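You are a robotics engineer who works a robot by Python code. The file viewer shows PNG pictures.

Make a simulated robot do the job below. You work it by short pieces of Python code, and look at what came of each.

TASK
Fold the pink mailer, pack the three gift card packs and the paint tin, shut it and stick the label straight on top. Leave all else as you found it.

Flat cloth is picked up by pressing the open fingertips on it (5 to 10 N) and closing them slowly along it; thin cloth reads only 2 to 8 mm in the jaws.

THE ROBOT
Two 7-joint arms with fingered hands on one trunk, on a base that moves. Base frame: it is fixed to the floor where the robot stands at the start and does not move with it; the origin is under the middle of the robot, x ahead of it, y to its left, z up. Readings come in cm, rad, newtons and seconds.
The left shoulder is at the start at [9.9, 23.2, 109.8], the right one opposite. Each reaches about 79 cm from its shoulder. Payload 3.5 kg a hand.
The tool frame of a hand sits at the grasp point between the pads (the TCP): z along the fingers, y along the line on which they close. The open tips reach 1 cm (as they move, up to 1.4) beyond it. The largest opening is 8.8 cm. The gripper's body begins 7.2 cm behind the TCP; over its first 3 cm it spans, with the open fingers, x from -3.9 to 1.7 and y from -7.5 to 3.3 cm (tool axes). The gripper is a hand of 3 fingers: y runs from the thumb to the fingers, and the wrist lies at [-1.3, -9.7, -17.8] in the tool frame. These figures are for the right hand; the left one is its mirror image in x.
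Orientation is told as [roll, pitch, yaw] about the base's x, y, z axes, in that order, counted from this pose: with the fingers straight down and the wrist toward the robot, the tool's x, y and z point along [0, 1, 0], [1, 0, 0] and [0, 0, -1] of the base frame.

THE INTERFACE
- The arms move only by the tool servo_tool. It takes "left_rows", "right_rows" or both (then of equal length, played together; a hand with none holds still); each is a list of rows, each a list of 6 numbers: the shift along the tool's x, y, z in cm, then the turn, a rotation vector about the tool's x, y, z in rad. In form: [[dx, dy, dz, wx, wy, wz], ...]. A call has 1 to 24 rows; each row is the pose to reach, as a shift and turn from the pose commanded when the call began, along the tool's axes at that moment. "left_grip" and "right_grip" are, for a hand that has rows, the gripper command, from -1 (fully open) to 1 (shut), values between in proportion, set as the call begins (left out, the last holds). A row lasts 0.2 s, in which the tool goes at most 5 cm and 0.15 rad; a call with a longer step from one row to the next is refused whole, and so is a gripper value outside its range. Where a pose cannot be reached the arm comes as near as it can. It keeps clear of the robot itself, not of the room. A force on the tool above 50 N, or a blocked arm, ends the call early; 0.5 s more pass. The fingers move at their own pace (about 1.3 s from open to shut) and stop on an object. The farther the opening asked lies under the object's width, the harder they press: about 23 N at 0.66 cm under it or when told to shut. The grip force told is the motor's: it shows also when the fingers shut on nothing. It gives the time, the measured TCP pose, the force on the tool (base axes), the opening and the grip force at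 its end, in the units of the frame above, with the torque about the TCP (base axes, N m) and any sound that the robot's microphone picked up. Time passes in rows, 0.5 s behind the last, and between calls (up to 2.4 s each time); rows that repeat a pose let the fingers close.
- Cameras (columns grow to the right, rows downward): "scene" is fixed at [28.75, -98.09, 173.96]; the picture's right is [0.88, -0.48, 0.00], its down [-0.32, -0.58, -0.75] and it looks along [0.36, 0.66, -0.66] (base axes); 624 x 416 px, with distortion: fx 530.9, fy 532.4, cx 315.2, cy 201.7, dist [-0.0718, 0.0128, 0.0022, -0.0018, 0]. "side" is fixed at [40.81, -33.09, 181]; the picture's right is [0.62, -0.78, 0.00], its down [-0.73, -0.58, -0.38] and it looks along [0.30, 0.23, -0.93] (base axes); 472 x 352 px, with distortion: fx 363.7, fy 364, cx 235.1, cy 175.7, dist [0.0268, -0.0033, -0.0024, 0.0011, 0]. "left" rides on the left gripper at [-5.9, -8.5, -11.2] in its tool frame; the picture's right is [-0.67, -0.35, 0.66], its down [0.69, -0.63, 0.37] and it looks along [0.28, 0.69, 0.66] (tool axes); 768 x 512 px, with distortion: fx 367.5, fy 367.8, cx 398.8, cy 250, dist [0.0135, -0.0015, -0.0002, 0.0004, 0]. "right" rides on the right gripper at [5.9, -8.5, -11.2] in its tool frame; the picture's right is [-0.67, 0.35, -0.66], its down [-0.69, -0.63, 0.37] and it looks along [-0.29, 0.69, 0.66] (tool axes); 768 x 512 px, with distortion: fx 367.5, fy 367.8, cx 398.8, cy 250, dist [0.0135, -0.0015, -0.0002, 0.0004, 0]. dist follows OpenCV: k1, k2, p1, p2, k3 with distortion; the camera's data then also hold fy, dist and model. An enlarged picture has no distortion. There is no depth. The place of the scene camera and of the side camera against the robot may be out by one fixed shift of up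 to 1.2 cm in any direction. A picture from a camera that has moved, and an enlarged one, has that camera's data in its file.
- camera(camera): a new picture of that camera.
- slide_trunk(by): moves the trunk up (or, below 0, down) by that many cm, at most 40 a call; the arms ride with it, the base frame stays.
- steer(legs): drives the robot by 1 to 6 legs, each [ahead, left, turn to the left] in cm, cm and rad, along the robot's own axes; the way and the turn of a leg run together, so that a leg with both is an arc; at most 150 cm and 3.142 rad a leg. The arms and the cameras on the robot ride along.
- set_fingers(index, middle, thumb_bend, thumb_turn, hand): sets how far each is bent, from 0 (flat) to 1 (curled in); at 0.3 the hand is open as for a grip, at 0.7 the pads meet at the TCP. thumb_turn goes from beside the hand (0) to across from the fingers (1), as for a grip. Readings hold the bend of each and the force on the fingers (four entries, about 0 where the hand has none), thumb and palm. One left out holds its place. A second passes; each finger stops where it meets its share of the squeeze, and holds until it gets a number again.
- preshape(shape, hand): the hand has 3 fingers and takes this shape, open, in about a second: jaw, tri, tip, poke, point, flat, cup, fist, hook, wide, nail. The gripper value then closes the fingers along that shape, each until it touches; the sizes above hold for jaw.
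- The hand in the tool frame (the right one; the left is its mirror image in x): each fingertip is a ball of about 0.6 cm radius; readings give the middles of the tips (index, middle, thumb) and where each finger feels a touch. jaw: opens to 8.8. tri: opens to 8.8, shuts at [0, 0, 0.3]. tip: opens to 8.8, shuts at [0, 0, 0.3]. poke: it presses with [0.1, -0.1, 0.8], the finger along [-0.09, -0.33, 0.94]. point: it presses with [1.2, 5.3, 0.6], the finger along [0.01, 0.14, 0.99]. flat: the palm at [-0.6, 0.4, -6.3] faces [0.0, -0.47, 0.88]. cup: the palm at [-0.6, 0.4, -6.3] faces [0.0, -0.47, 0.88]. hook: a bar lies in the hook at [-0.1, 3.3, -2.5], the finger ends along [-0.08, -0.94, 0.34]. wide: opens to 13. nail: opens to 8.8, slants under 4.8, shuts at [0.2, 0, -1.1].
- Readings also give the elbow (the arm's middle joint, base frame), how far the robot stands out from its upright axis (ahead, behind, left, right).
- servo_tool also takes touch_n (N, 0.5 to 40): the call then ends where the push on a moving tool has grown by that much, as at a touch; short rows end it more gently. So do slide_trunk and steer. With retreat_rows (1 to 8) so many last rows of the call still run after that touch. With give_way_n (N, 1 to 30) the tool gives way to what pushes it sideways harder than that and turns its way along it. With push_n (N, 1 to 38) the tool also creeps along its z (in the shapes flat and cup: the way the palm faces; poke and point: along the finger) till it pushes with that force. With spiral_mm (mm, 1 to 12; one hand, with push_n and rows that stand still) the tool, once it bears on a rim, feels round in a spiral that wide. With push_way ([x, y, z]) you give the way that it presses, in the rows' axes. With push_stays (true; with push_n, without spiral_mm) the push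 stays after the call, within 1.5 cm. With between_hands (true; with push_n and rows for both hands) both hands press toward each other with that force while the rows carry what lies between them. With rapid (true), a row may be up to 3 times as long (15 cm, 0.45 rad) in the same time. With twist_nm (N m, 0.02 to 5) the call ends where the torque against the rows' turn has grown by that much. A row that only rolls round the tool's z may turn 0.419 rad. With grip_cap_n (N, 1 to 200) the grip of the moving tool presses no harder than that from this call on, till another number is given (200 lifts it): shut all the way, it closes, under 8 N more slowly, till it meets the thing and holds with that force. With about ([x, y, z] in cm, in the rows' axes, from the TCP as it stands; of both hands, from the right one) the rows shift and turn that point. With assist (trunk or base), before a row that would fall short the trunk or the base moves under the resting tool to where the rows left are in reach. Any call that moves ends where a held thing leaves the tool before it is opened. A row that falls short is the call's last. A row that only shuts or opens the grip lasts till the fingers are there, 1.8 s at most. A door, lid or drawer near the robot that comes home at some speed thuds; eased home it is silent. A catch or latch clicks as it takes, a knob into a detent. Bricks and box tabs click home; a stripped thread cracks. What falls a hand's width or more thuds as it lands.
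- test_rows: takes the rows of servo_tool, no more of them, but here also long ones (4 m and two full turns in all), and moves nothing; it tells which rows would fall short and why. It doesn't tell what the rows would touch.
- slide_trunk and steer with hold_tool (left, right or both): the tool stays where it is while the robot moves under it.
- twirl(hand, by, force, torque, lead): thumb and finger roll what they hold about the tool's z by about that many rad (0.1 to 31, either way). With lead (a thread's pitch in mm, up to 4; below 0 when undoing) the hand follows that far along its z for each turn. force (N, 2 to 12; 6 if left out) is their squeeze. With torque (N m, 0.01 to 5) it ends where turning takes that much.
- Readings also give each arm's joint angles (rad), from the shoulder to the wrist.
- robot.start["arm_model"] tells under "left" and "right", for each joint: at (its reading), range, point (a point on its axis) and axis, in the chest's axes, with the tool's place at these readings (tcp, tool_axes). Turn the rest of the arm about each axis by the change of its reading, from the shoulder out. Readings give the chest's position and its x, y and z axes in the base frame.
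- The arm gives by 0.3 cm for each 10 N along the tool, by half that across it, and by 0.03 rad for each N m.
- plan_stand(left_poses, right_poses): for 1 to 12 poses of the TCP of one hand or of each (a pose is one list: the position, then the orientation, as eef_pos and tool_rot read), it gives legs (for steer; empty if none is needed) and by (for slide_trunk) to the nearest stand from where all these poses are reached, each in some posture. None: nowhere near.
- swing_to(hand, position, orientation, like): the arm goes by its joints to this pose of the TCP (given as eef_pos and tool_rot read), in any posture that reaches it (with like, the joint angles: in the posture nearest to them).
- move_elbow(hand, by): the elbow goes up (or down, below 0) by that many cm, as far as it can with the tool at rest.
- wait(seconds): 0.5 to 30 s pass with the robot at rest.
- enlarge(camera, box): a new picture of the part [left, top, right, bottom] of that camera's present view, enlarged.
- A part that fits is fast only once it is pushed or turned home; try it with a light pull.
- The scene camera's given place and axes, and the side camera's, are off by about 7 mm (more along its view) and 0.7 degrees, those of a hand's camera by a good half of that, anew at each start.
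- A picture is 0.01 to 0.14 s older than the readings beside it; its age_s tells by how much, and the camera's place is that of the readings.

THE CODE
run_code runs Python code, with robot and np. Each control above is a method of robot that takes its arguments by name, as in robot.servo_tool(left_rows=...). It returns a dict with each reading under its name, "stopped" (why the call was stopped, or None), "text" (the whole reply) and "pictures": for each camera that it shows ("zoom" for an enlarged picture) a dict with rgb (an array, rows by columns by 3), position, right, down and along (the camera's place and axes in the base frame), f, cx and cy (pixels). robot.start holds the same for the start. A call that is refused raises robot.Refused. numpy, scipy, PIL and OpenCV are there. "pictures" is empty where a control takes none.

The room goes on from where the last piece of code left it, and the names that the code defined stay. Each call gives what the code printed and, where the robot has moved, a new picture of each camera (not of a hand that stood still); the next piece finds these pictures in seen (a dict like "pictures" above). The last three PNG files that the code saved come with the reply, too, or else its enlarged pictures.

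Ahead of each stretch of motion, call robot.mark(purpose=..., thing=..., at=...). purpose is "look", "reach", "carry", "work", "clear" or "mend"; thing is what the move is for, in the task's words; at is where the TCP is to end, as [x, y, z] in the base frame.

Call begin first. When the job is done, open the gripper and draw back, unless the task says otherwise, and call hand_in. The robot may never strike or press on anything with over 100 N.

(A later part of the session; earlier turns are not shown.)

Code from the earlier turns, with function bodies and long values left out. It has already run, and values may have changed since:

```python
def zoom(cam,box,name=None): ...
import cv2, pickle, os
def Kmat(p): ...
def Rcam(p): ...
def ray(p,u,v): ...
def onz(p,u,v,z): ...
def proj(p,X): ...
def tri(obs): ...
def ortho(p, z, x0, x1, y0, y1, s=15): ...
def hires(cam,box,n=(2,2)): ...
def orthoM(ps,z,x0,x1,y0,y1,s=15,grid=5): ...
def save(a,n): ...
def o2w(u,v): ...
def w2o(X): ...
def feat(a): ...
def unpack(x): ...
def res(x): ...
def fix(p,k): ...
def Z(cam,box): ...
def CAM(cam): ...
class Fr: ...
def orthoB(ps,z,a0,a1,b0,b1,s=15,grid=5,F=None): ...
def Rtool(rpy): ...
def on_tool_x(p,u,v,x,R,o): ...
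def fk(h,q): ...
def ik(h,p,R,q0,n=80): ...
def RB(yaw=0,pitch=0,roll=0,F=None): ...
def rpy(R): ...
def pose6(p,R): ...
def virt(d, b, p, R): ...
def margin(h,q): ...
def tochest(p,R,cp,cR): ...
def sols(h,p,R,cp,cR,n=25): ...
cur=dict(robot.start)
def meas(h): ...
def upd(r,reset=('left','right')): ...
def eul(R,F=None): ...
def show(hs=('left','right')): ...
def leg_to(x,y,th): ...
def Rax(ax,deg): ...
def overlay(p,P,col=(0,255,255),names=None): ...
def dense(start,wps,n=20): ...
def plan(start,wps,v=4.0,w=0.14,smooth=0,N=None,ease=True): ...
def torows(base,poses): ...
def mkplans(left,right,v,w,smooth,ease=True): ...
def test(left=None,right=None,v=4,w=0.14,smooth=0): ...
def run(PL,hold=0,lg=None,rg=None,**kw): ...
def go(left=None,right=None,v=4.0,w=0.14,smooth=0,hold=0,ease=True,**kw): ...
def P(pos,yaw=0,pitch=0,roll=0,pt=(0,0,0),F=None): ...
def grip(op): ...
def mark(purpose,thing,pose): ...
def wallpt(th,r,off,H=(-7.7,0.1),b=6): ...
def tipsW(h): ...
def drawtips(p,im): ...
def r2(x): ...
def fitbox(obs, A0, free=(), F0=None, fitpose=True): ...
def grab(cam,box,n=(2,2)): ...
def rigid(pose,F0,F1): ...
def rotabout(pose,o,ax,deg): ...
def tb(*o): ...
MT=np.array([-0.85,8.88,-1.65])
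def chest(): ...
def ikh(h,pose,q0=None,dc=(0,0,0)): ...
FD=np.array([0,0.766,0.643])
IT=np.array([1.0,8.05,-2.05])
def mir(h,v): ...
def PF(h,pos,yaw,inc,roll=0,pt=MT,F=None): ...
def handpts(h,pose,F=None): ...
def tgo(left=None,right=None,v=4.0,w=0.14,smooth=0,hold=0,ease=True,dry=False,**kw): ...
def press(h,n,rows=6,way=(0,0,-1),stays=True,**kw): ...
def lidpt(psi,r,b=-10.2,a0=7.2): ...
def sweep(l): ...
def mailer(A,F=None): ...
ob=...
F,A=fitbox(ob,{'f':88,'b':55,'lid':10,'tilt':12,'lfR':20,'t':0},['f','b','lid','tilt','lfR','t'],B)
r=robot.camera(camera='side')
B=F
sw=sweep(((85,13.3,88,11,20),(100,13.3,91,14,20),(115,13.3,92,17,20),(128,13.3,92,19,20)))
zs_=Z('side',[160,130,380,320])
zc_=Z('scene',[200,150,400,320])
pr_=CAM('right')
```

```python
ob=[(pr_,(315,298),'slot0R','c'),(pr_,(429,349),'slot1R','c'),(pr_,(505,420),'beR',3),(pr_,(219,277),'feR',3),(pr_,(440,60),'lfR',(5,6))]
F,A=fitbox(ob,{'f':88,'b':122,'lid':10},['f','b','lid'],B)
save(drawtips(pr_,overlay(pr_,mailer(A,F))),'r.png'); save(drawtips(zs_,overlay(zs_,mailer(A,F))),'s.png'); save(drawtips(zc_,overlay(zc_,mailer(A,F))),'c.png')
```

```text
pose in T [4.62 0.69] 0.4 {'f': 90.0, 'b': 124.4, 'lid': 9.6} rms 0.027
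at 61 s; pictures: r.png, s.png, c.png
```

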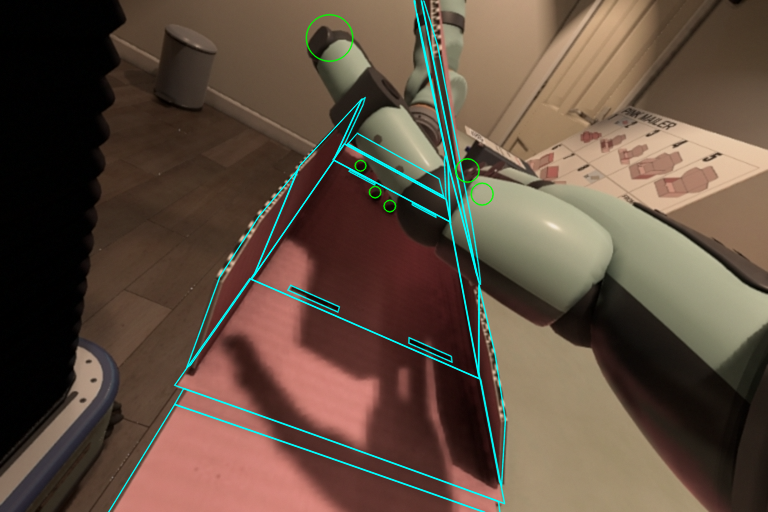

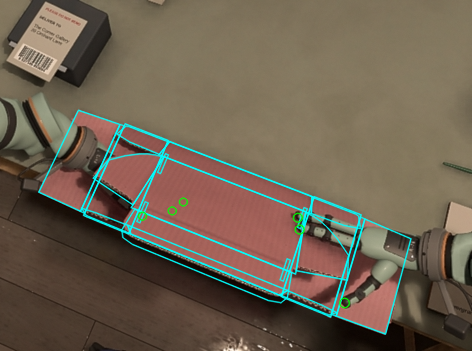

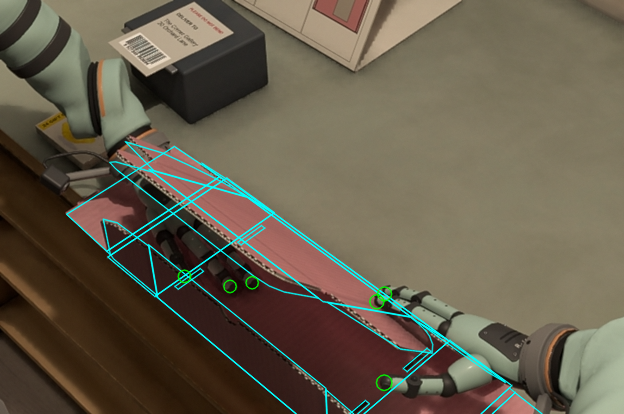

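```python
B=F
sw=sweep(((136,13.3,92,20,20),))
bk=sweep(((120,13.3,92,18,20),(100,13.3,90,14,20),(80,13.3,84,12,20)))
mark('work','pink mailer back wall',bk[-1])
tgo(right=sw,v=0.8,w=0.1,hold=1); show(['right'])
tgo(right=bk,v=2,w=0.1); show()
zs_=Z('side',[160,110,380,320]); zc_=Z('scene',[200,110,420,320]); pr_=CAM('right'); 
A={'f':88,'b':90,'lid':0}
save(drawtips(pr_,overlay(pr_,mailer(A))),'r.png'); save(drawtips(zs_,overlay(zs_,mailer(A))),'s.png'); save(drawtips(zc_,overlay(zc_,mailer(A))),'c.png')
```

```text
>> ["right joints allow a turn about the tool's z of: [2.618, -0.873]"]
t 62.5 stopped: None []
right tcp [ -3.   -17.34   4.93] ypr [ 78.6 -18.   19.6] F [1.51 0.18 1.2 ] open 9.24 gf 0.8 ff [1.8, 0.1, 0.0, 0.0, 0.0, 0.0]
   tips [ -1.72 -10.32   9.76] [-0.1  -9.73  8.92] [ -8.92 -17.87  12.54] q [ 0.53  0.7  -0.39  1.43  2.29 -1.66 -0.52] el [-26. -41.  18.]
>> ["right joints allow a turn about the tool's z of: [3.316, -0.349]"]
t 65.0 stopped: None []
left tcp [-1.34 14.18 -3.78] ypr [-90.7 -18.3   0.4] F [-1.32  1.54 13.5 ] open 8.06 gf 0.1 ff [2.0, 12.6, 0.0, 0.0, 0.1, 0.1]
   tips [-2.47  7.19  0.78] [-0.5   6.19  0.57] [-4.83 10.92  1.39] q [ 1.37  0.77 -2.18  1.26  0.21  0.84  0.48] el [-15.  37.  34.]
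right tcp [  8.12 -16.41   7.77] ypr [ 70.1 -26.   21.5] F [ 0.03  0.1  -0.3 ] open 9.11 gf 0.1 ff [0.1, 0.0, 0.0, 0.0, 0.1, 0.0]
   tips [ 10.1  -10.46  13.45] [11.96 -9.89 12.79] [  2.06 -17.19  15.25] q [ 0.84  0.55 -0.34  0.86  2.39 -1.71 -0.67] el [-19. -35.  22.]
at 65 s; pictures: scene, right, side, r.png, s.png, c.png
```

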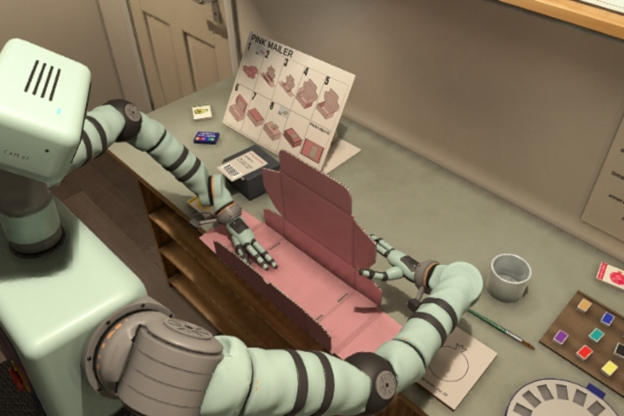

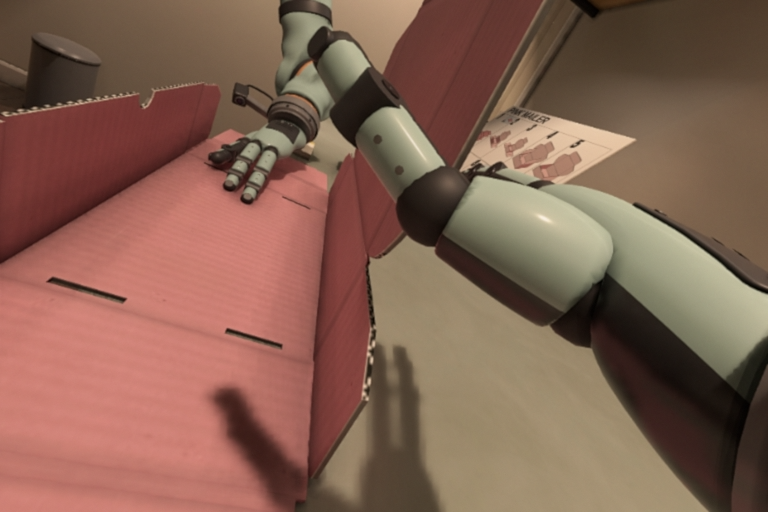

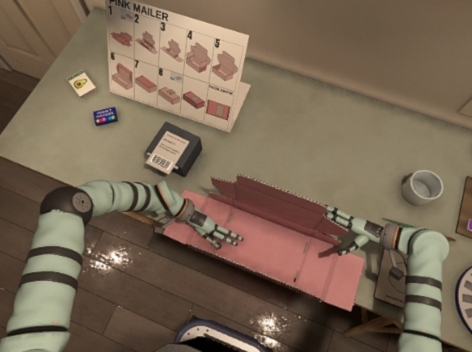

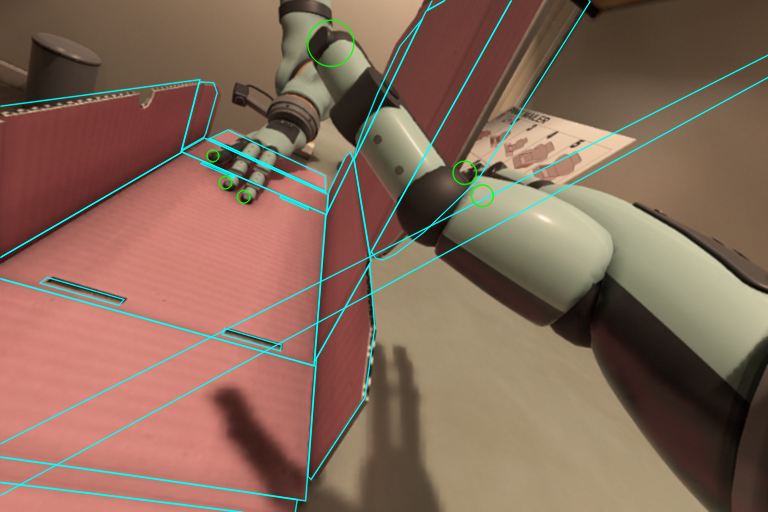

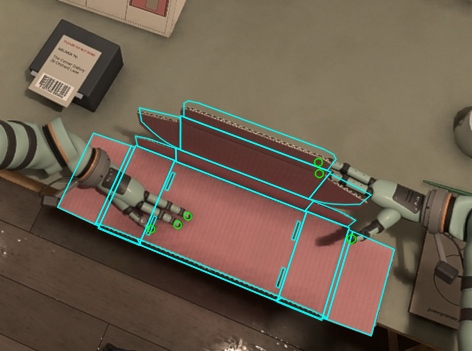

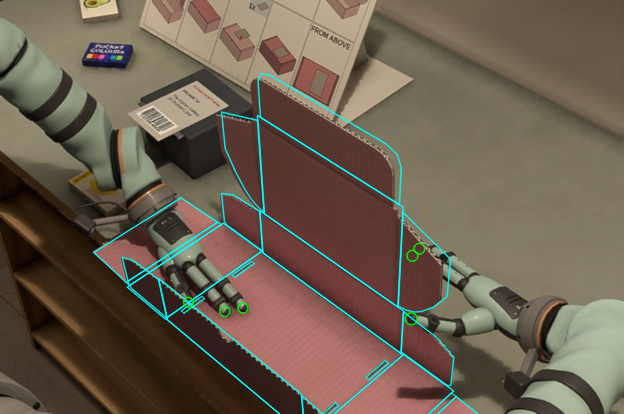

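```python
zs_=Z('side',[200,160,360,280]); zc_=Z('scene',[255,140,400,320]); pl_=CAM('left'); save(pl_['rgb'],'l.png')
```

```text
at 65 s; pictures: l.png
```

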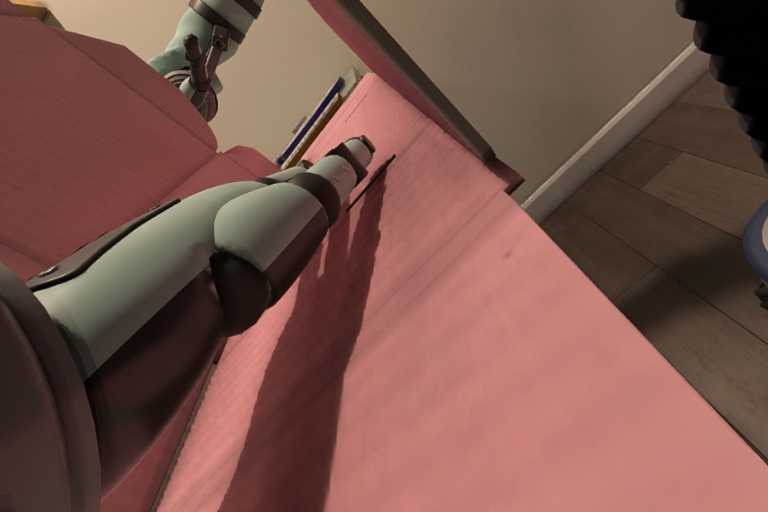

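```python
up=lambda p,s=2: cv2.resize(p['rgb'],None,fx=s,fy=s,interpolation=cv2.INTER_CUBIC)
save(up(zs_),'s.png'); save(up(zc_),'c.png')
```

```text
at 65 s; pictures: s.png, c.png
```

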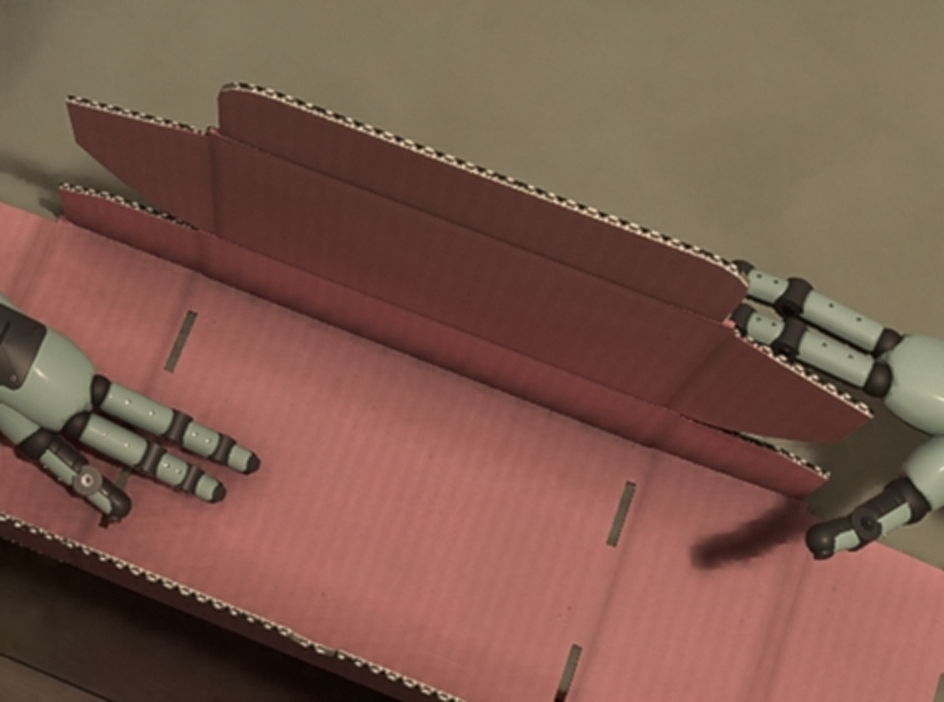

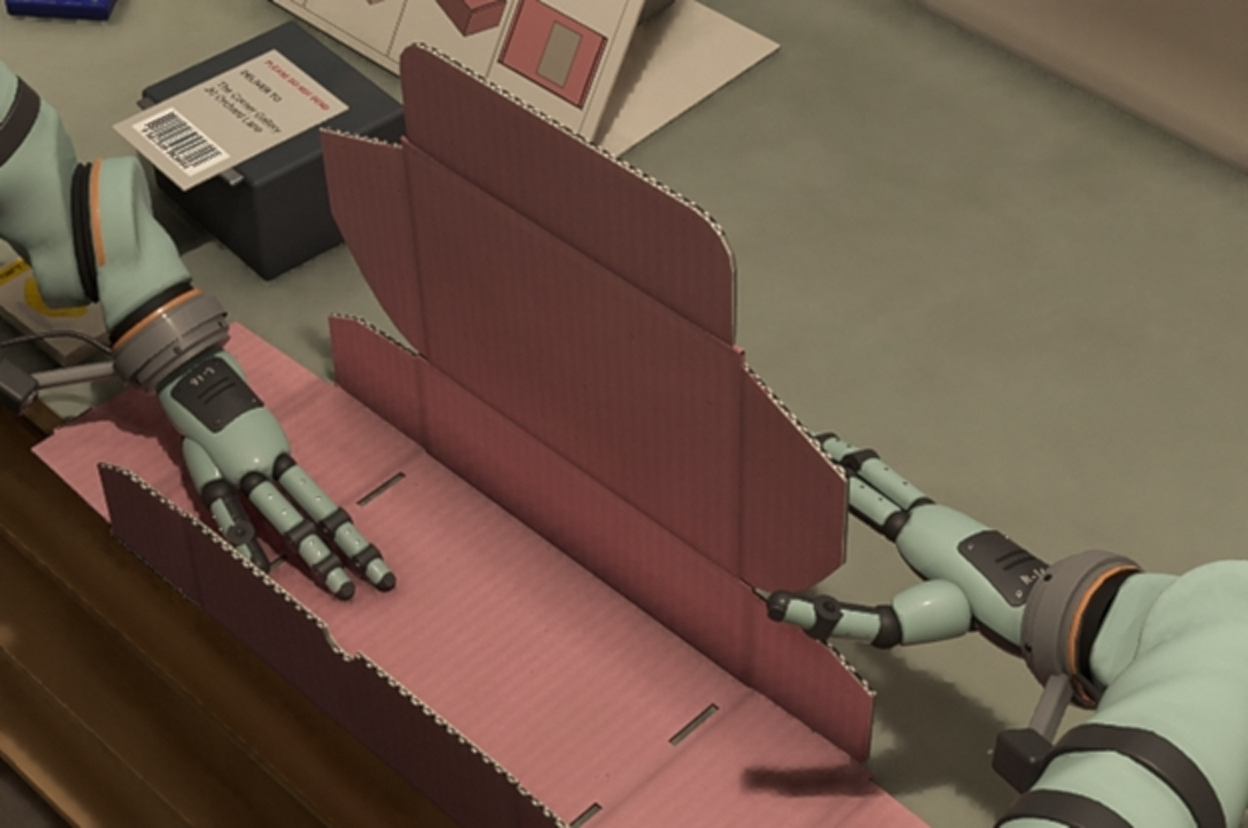

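```python
h=lambda u,v:((u-0.5)/2,(v-0.5)/2)
ob=[(zs_,h(180,341),'slot1L','c'),(zs_,h(621,514),'slot1R','c'),(zc_,h(381,489),'slot1L','c'),(zc_,h(694,724),'slot1R','c'),(pr_,(87,290),'slot0R','c'),(pr_,(254,338),'slot1R','c'),
(zs_,h(62,186),'beL',3),(zc_,h(331,316),'beL',3),(zs_,h(828,475),'beR',3),(zc_,h(874,692),'beR',3),(pr_,(365,399),'beR',3),
(zs_,h(68,98),'lfL',6),(zc_,h(322,129),'lfL',6),(zs_,h(871,413),'lfR',6),(zc_,h(846,476),'lfR',6),(zs_,h(209,128),'lid',2),(zc_,h(402,138),'lid',2),(zs_,h(729,323),'lid',3),(zc_,h(743,350),'lid',3),
(zs_,h(500,182),'t',(4,5)),(zc_,h(560,127),'t',(4,5)),(zs_,h(150,576),'f',(2,3)),(zc_,h(450,730),'f',(2,3)),(zc_,h(100,464),'feL',3)]
F,A=fitbox(ob,{'f':88,'b':90,'lid':3,'lfR':8},['f','b','lid','lfR','lfL','t','beR','beL'],B)
Pn=mailer(A,F); print(F.l(Pn['lfR'])); print(F.l(Pn['lfL']))
```

```text
pose in T [4.63 0.74] 0.5 {'f': 87.5, 'b': 87.3, 'lid': 6.9, 'lfR': 5.4, 'lfL': 0.8, 't': -0.6, 'beR': 1.8, 'beL': 3.0} rms 0.068
[[  8.03 -10.8    7.59]
 [  7.9  -11.99   7.83]
 [  7.76 -13.09   8.37]
 [  7.6  -14.09   9.26]
 [  7.32 -15.58  11.15]
 [  6.96 -17.17  13.93]
 [  6.56 -17.17  19.41]
 [  7.   -10.8   21.7 ]]
[[ 8.03 10.8   7.59]
 [ 8.   12.    7.84]
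 [ 7.94 13.1   8.39]
 [ 7.87 14.1   9.28]
 [ 7.71 15.6  11.18]
 [ 7.48 17.2  13.97]
 [ 7.08 17.2  19.45]
 [ 7.   10.8  21.7 ]]
at 65 s; pictures: none, as the robot has not moved
```

```python
B=F
def earpose(hd,front,eps,r,yaw,inc,roll=0,z=3.0,off=0.75):
    s=1 if hd=='left' else -1; f=-1 if front else 1; e=np.radians(eps)
    H=np.array([f*7.8,s*11.6,z]); er=np.array([-f*np.sin(e),s*np.cos(e),0]); n=np.array([f*np.cos(e),s*np.sin(e),0])
    R=RB(yaw,inc-40,0)@Rax(FD,roll if hd=='right' else -roll)
    tips=[mir(hd,IT),mir(hd,MT)]; tb_=[B.R.T@R@t for t in tips]
    k=int(np.argmin([t@n for t in tb_])); X=H+r*er+off*n
    X=X-er*0  # contact finger at radius r
    return (B.w(X)-R@tips[k],R)
e0=PF('right',[9.9,-16.2,4.0],86,24,6,pt=IT)
ea=[earpose('right',False,e,r,yaw,25,4) for e,r,yaw in ((0,5.2,88),(20,5.3,90),(45,4.6,90),(70,4.6,90),(95,4.8,90),(112,4.9,90),(128,5.0,90))]
eb=[earpose('right',False,e,r,90,25,4) for e,r in ((100,5.0),)]+[PF('right',[2.8,-15.5,3.6],88,25,4)]
for x in [e0]+ea+eb: print(handpts('right',x))
mark('reach','pink mailer right back ear',e0)
if tgo(right=[PF('right',[10.3,-13.5,9],84,18,14,pt=IT),e0],v=3.5,smooth=20):
    mark('work','pink mailer right back ear',ea[-1])
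    tgo(right=ea,v=1.1,hold=1); show(); pA=CAM('right')
    tgo(right=eb,v=2.5); pr_=CAM('right')
    save(overlay(pA,mailer({'f':87,'b':87,'lid':7,'beR':128}),names=['b','beR','slot0R','slot1R','f','feR']),'a.png')
    save(overlay(pr_,mailer({'f':87,'b':87,'lid':7,'beR':90}),names=['b','beR','slot0R','slot1R','f','feR']),'r.png')
```

```text
i[  9.9 -16.2   4.1] m[ 11.8 -15.5   3.7] th[  2.2 -23.3   5.9] mcp[ 10.4 -23.    6.8] fl[ 11.1 -31.2   9.4] wr[ 10.7 -37.8  14. ] cam[  3.4 -34.7   9.3]
i[  8.5 -16.8   3.1] m[ 10.4 -16.    2.7] th[  1.2 -24.2   4.8] mcp[  9.3 -23.5   6. ] fl[ 10.3 -31.6   8.7] wr[ 10.1 -38.2  13.5] cam[  2.8 -35.5   8.5]
i[  6.7 -16.8   3.1] m[  8.5 -16.    2.7] th[ -0.4 -24.5   4.8] mcp[  7.7 -23.5   6. ] fl[  8.9 -31.6   8.7] wr[  9.  -38.1  13.5] cam[  1.6 -35.7   8.5]
i[  5.1 -15.3   3.1] m[  6.9 -14.5   2.7] th[ -2.  -23.1   4.8] mcp[  6.1 -22.1   6. ] fl[  7.3 -30.1   8.7] wr[  7.4 -36.7  13.5] cam[ -0.  -34.3   8.5]
i[  1.9 -14.7   3.4] m[  3.7 -13.9   3. ] th[ -5.2 -22.4   5.1] mcp[  2.9 -21.4   6.3] fl[  4.1 -29.5   9. ] wr[  4.2 -36.   13.8] cam[ -3.2 -33.6   8.8]
i[  1.1 -12.7   3.4] m[  2.9 -11.9   3. ] th[ -6.  -20.5   5.1] mcp[  2.1 -19.5   6.3] fl[  3.3 -27.5   9. ] wr[  3.4 -34.1  13.8] cam[ -4.  -31.7   8.8]
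i[  1.1 -11.3   3.4] m[  3.  -10.5   3. ] th[ -6.  -19.    5.1] mcp[  2.1 -18.    6.3] fl[  3.3 -26.    9. ] wr[  3.5 -32.6  13.8] cam[ -4.  -30.2   8.8]
i[ 1.5 -9.9  3.4] m[ 3.4 -9.1  3. ] th[ -5.6 -17.7   5.1] mcp[  2.5 -16.7   6.3] fl[  3.8 -24.7   9. ] wr[  3.9 -31.3  13.8] cam[ -3.6 -28.9   8.8]
i[  0.9 -12.3   3.4] m[  2.7 -11.5   3. ] th[ -6.2 -20.    5.1] mcp[  1.9 -19.    6.3] fl[  3.1 -27.1   9. ] wr[  3.2 -33.6  13.8] cam[ -4.2 -31.2   8.8]
i[  0.9 -16.2   4. ] m[  2.8 -15.5   3.6] th[ -6.5 -23.7   5.7] mcp[  1.7 -23.    6.9] fl[  2.6 -31.1   9.6] wr[  2.5 -37.6  14.4] cam[ -4.9 -35.    9.4]
>> ["right joints allow a turn about the tool's z of: [3.491, 0.0]"]
>> ["right joints allow a turn about the tool's z of: [3.142, -3.142]"]
t 70.2 stopped: None []
left tcp [-1.32 14.1  -3.77] ypr [-90.8 -18.4   0.3] F [-0.65  1.66 14.4 ] open 8.06 gf 0.0 ff [2.0, 12.6, 0.0, 0.1, 0.0, 0.0]
   tips [-2.45  7.12  0.8 ] [-0.5   6.11  0.59] [-4.81 10.85  1.41] q [ 1.37  0.77 -2.18  1.26  0.21  0.84  0.48] el [-15.  37.  34.]
right tcp [  2.28 -17.26  -0.67] ypr [ 87.4 -15.1   3.4] F [-0.13 -1.84 -0.6 ] open 9.11 gf 0.6 ff [0.0, 1.1, 0.0, 0.0, 0.1, 0.0]
   tips [ 1.77 -9.96  3.41] [ 3.53 -9.22  3.11] [ -5.38 -17.7    5.19] q [ 0.62  0.58 -0.39  1.18  2.08 -1.59 -0.91] el [-24. -37.  17.]
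>> ["right joints allow a turn about the tool's z of: [3.665, -3.142]"]
at 71 s; pictures: scene, right, left, side, a.png, r.png
```

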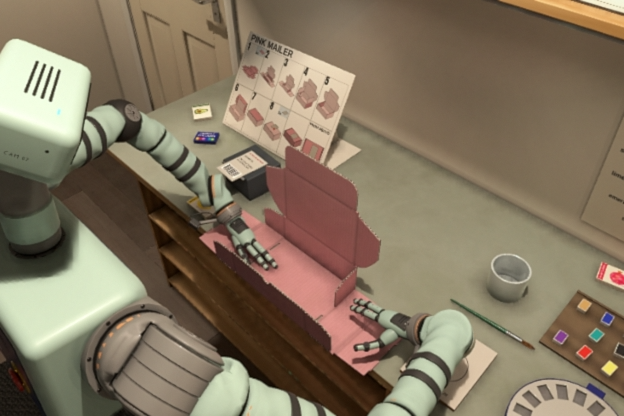

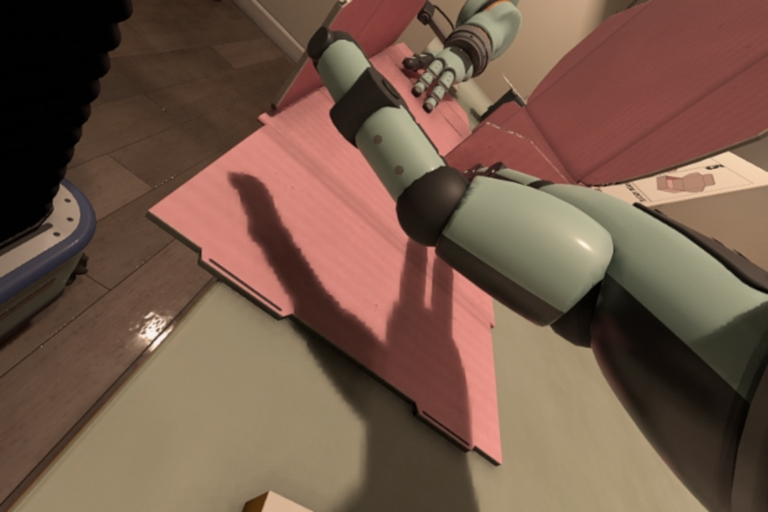

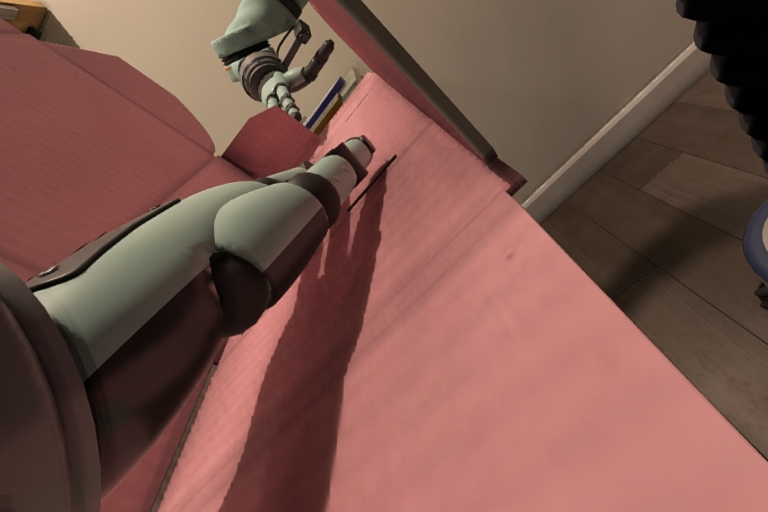

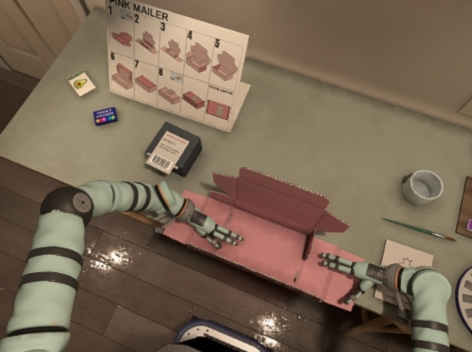

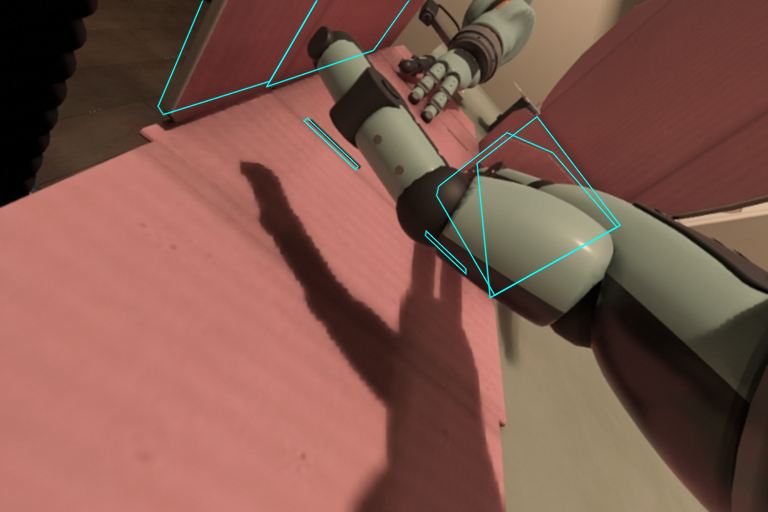

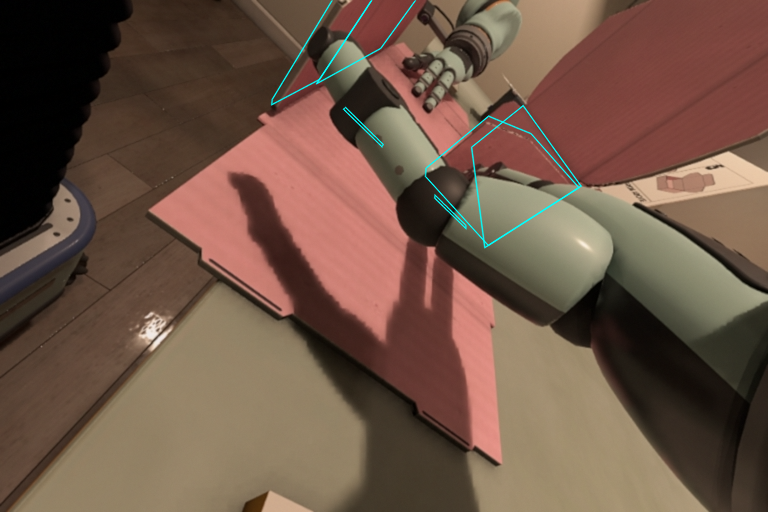

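```python
zs_=Z('side',[270,175,360,290]); zc_=Z('scene',[300,200,400,340]); pl_=fix(seen['left'],'left')
A={'f':87,'b':87,'lid':7,'beR':90,'lfR':5}
def ov(p,A,s=2,names=None,F=None):
    q=dict(p); q['rgb']=up(p,s); q['f']=p['f']*s; q['cx']=(p['cx']+0.5)*s-0.5; q['cy']=(p['cy']+0.5)*s-0.5
    if 'fy' in p: q['fy']=p['fy']*s
    return overlay(q,mailer(A,F),names=names)
save(np.hstack([up(zs_),ov(zs_,A)]),'s.png'); save(ov(zc_,A),'c.png'); save(overlay(pl_,mailer(A),names=['beR','lfR','lid']),'l.png')
```

```text
at 71 s; pictures: s.png, c.png, l.png
```

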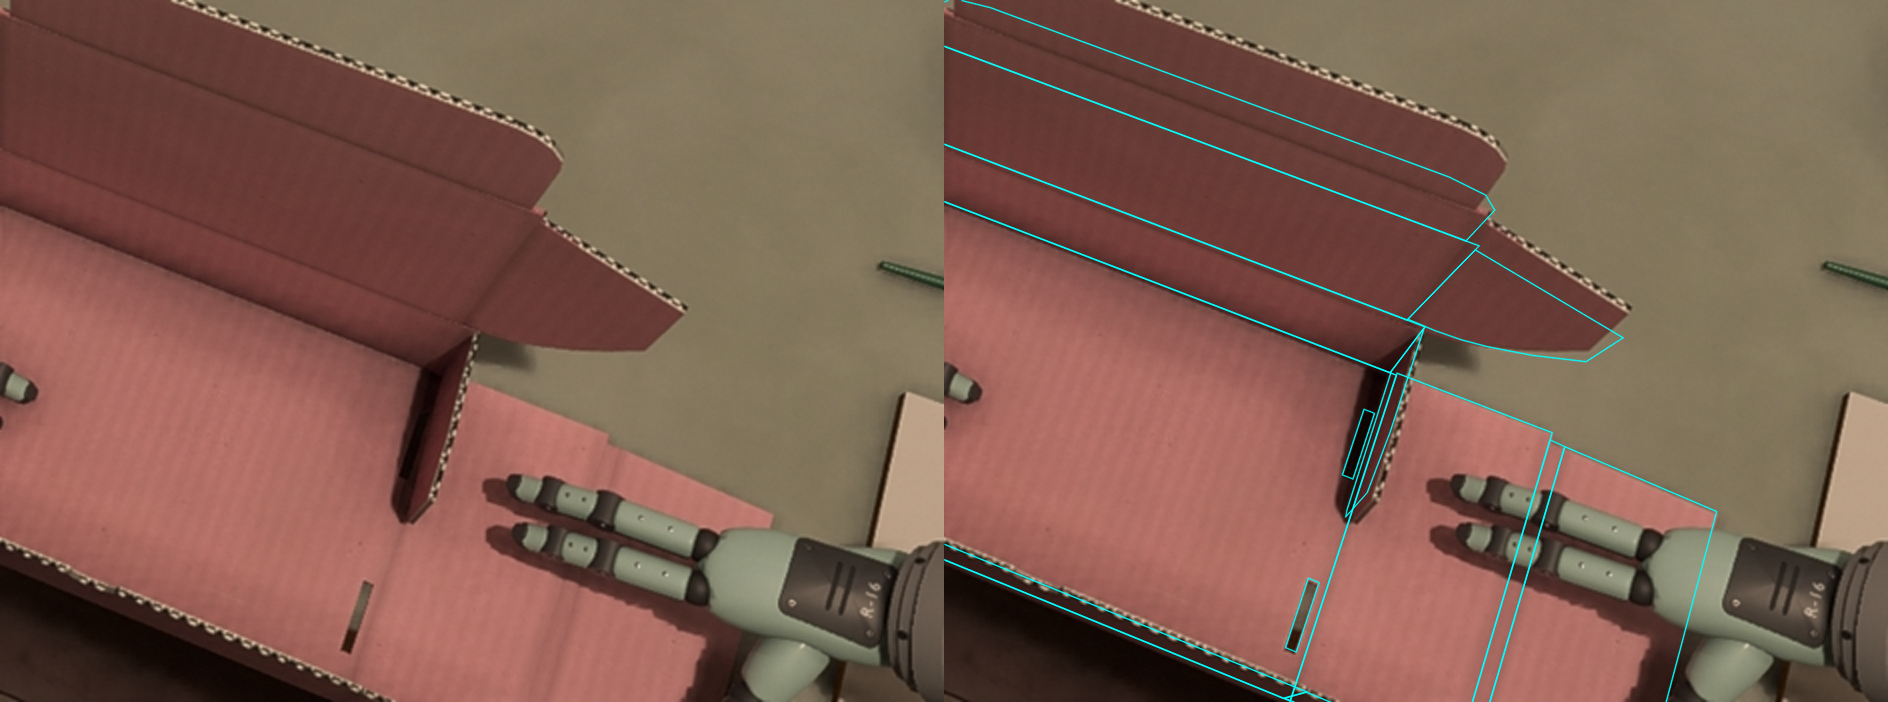

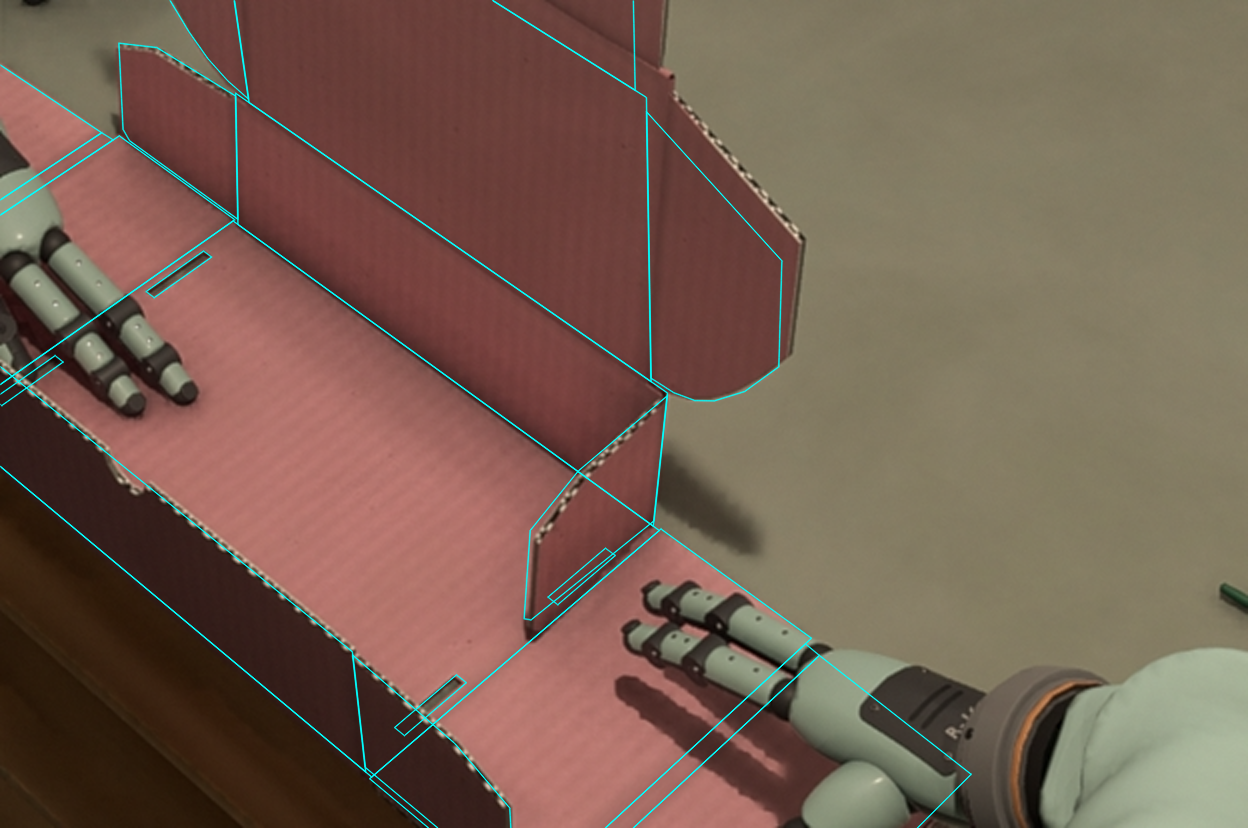

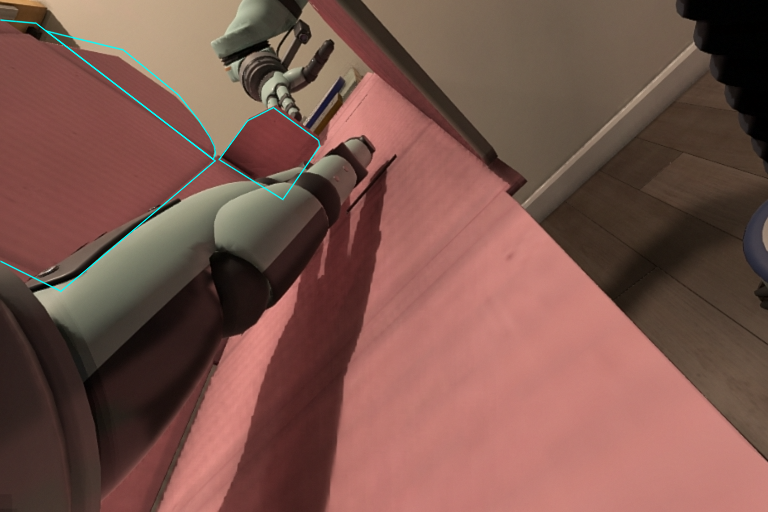

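```python
e0=PF('right',[-9.4,-17.2,3.2],86,25,4)
ea=[earpose('right',True,e,r,yaw,25,4) for e,r,yaw in ((0,5.4,84),(20,5.5,86),(45,5.5,88),(70,5.5,90),(95,5.3,90),(112,4.6,90),(128,4.6,90))]
eb=[earpose('right',True,e,r,90,25,4) for e,r in ((100,5.3),)]+[PF('right',[-3.5,-15.5,3.6],86,25,4)]
for x in [e0]+ea+eb: print(handpts('right',x))
mark('reach','pink mailer right front ear',e0)
if tgo(right=[PF('right',[-2.5,-21.5,3.6],86,25,4),PF('right',[-9.6,-21.5,3.4],84,25,4),e0],v=3.5,smooth=15):
    mark('work','pink mailer right front ear',ea[-1])
    tgo(right=ea,v=1.1,hold=1); show(['right']); pA=Z('side',[260,200,360,310])
    tgo(right=eb,v=2.5); zs_=Z('side',[260,200,360,310])
    A={'f':87,'b':88,'lid':1,'beR':87,'lfR':3,'feR':88}
    save(np.hstack([ov(pA,dict(A,feR=128),names=['feR','beR','f','slot0R']),ov(zs_,A,names=['feR','beR','f','slot0R','lfR'])]),'s.png')
```

```text
i[-11.3 -17.9   3.4] m[ -9.4 -17.2   3.1] th[-18.9 -25.1   5.3] mcp[-10.8 -24.7   6.5] fl[-10.1 -32.8   9.2] wr[-10.5 -39.3  14. ] cam[-17.7 -36.4   9. ]
i[-10.4 -17.6   3.2] m[ -8.5 -17.    2.9] th[-18.4 -24.6   5.1] mcp[-10.2 -24.4   6.3] fl[ -9.8 -32.5   9. ] wr[-10.4 -39.1  13.8] cam[-17.6 -35.9   8.8]
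i[ -8.5 -17.7   3.2] m[ -6.6 -17.    2.9] th[-16.2 -24.9   5.1] mcp[ -8.  -24.5   6.3] fl[ -7.3 -32.6   9. ] wr[ -7.7 -39.1  13.8] cam[-15.  -36.2   8.8]
i[ -6.3 -16.8   3.2] m[ -4.4 -16.    2.9] th[-13.7 -24.3   5.1] mcp[ -5.6 -23.5   6.3] fl[ -4.6 -31.6   9. ] wr[ -4.7 -38.2  13.8] cam[-12.1 -35.5   8.8]
i[ -4.7 -15.    3.2] m[ -2.9 -14.2   2.9] th[-11.9 -22.7   5.1] mcp[ -3.8 -21.7   6.3] fl[ -2.5 -29.8   9. ] wr[ -2.4 -36.3  13.8] cam[ -9.9 -33.9   8.8]
i[ -4.3 -12.7   3.2] m[ -2.4 -11.9   2.9] th[-11.4 -20.4   5.1] mcp[ -3.3 -19.4   6.3] fl[ -2.1 -27.5   9. ] wr[ -2.  -34.   13.8] cam[ -9.4 -31.6   8.8]
i[ -5.1 -11.4   3.2] m[ -3.2 -10.6   2.9] th[-12.2 -19.1   5.1] mcp[ -4.1 -18.1   6.3] fl[ -2.9 -26.2   9. ] wr[ -2.8 -32.7  13.8] cam[-10.2 -30.3   8.8]
i[-3.7 -9.3  3. ] m[-1.8 -8.5  2.6] th[-10.8 -17.1   4.8] mcp[ -2.7 -16.    6. ] fl[ -1.5 -24.1   8.7] wr[ -1.4 -30.6  13.5] cam[ -8.8 -28.3   8.5]
i[ -4.3 -12.2   3.2] m[ -2.4 -11.4   2.9] th[-11.4 -20.    5.1] mcp[ -3.3 -19.    6.3] fl[ -2.1 -27.    9. ] wr[ -2.  -33.6  13.8] cam[ -9.4 -31.2   8.8]
i[ -5.4 -16.2   3.8] m[ -3.5 -15.5   3.5] th[-13.  -23.4   5.7] mcp[ -4.9 -23.    6.9] fl[ -4.2 -31.1   9.6] wr[ -4.6 -37.6  14.4] cam[-11.8 -34.7   9.4]
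>> ["right joints allow a turn about the tool's z of: [2.793, -3.316]"]
>> ["right joints allow a turn about the tool's z of: [2.443, -3.316]"]
t 76.6 stopped: None []
right tcp [ -3.09 -16.74  -1.02] ypr [ 87.4 -15.2   3.6] F [ 0.47 -0.87 -0.1 ] open 9.11 gf 0.4 ff [1.1, 0.0, 0.1, 0.1, 0.0, 0.0]
   tips [-3.69 -9.51  3.1 ] [-1.75 -8.63  2.73] [-10.74 -17.2    4.86] q [ 0.45  0.64 -0.41  1.46  2.04 -1.5  -0.83] el [-29. -40.  16.]
>> ["right joints allow a turn about the tool's z of: [2.793, -3.316]"]
at 78 s; pictures: scene, right, left, side, s.png
```

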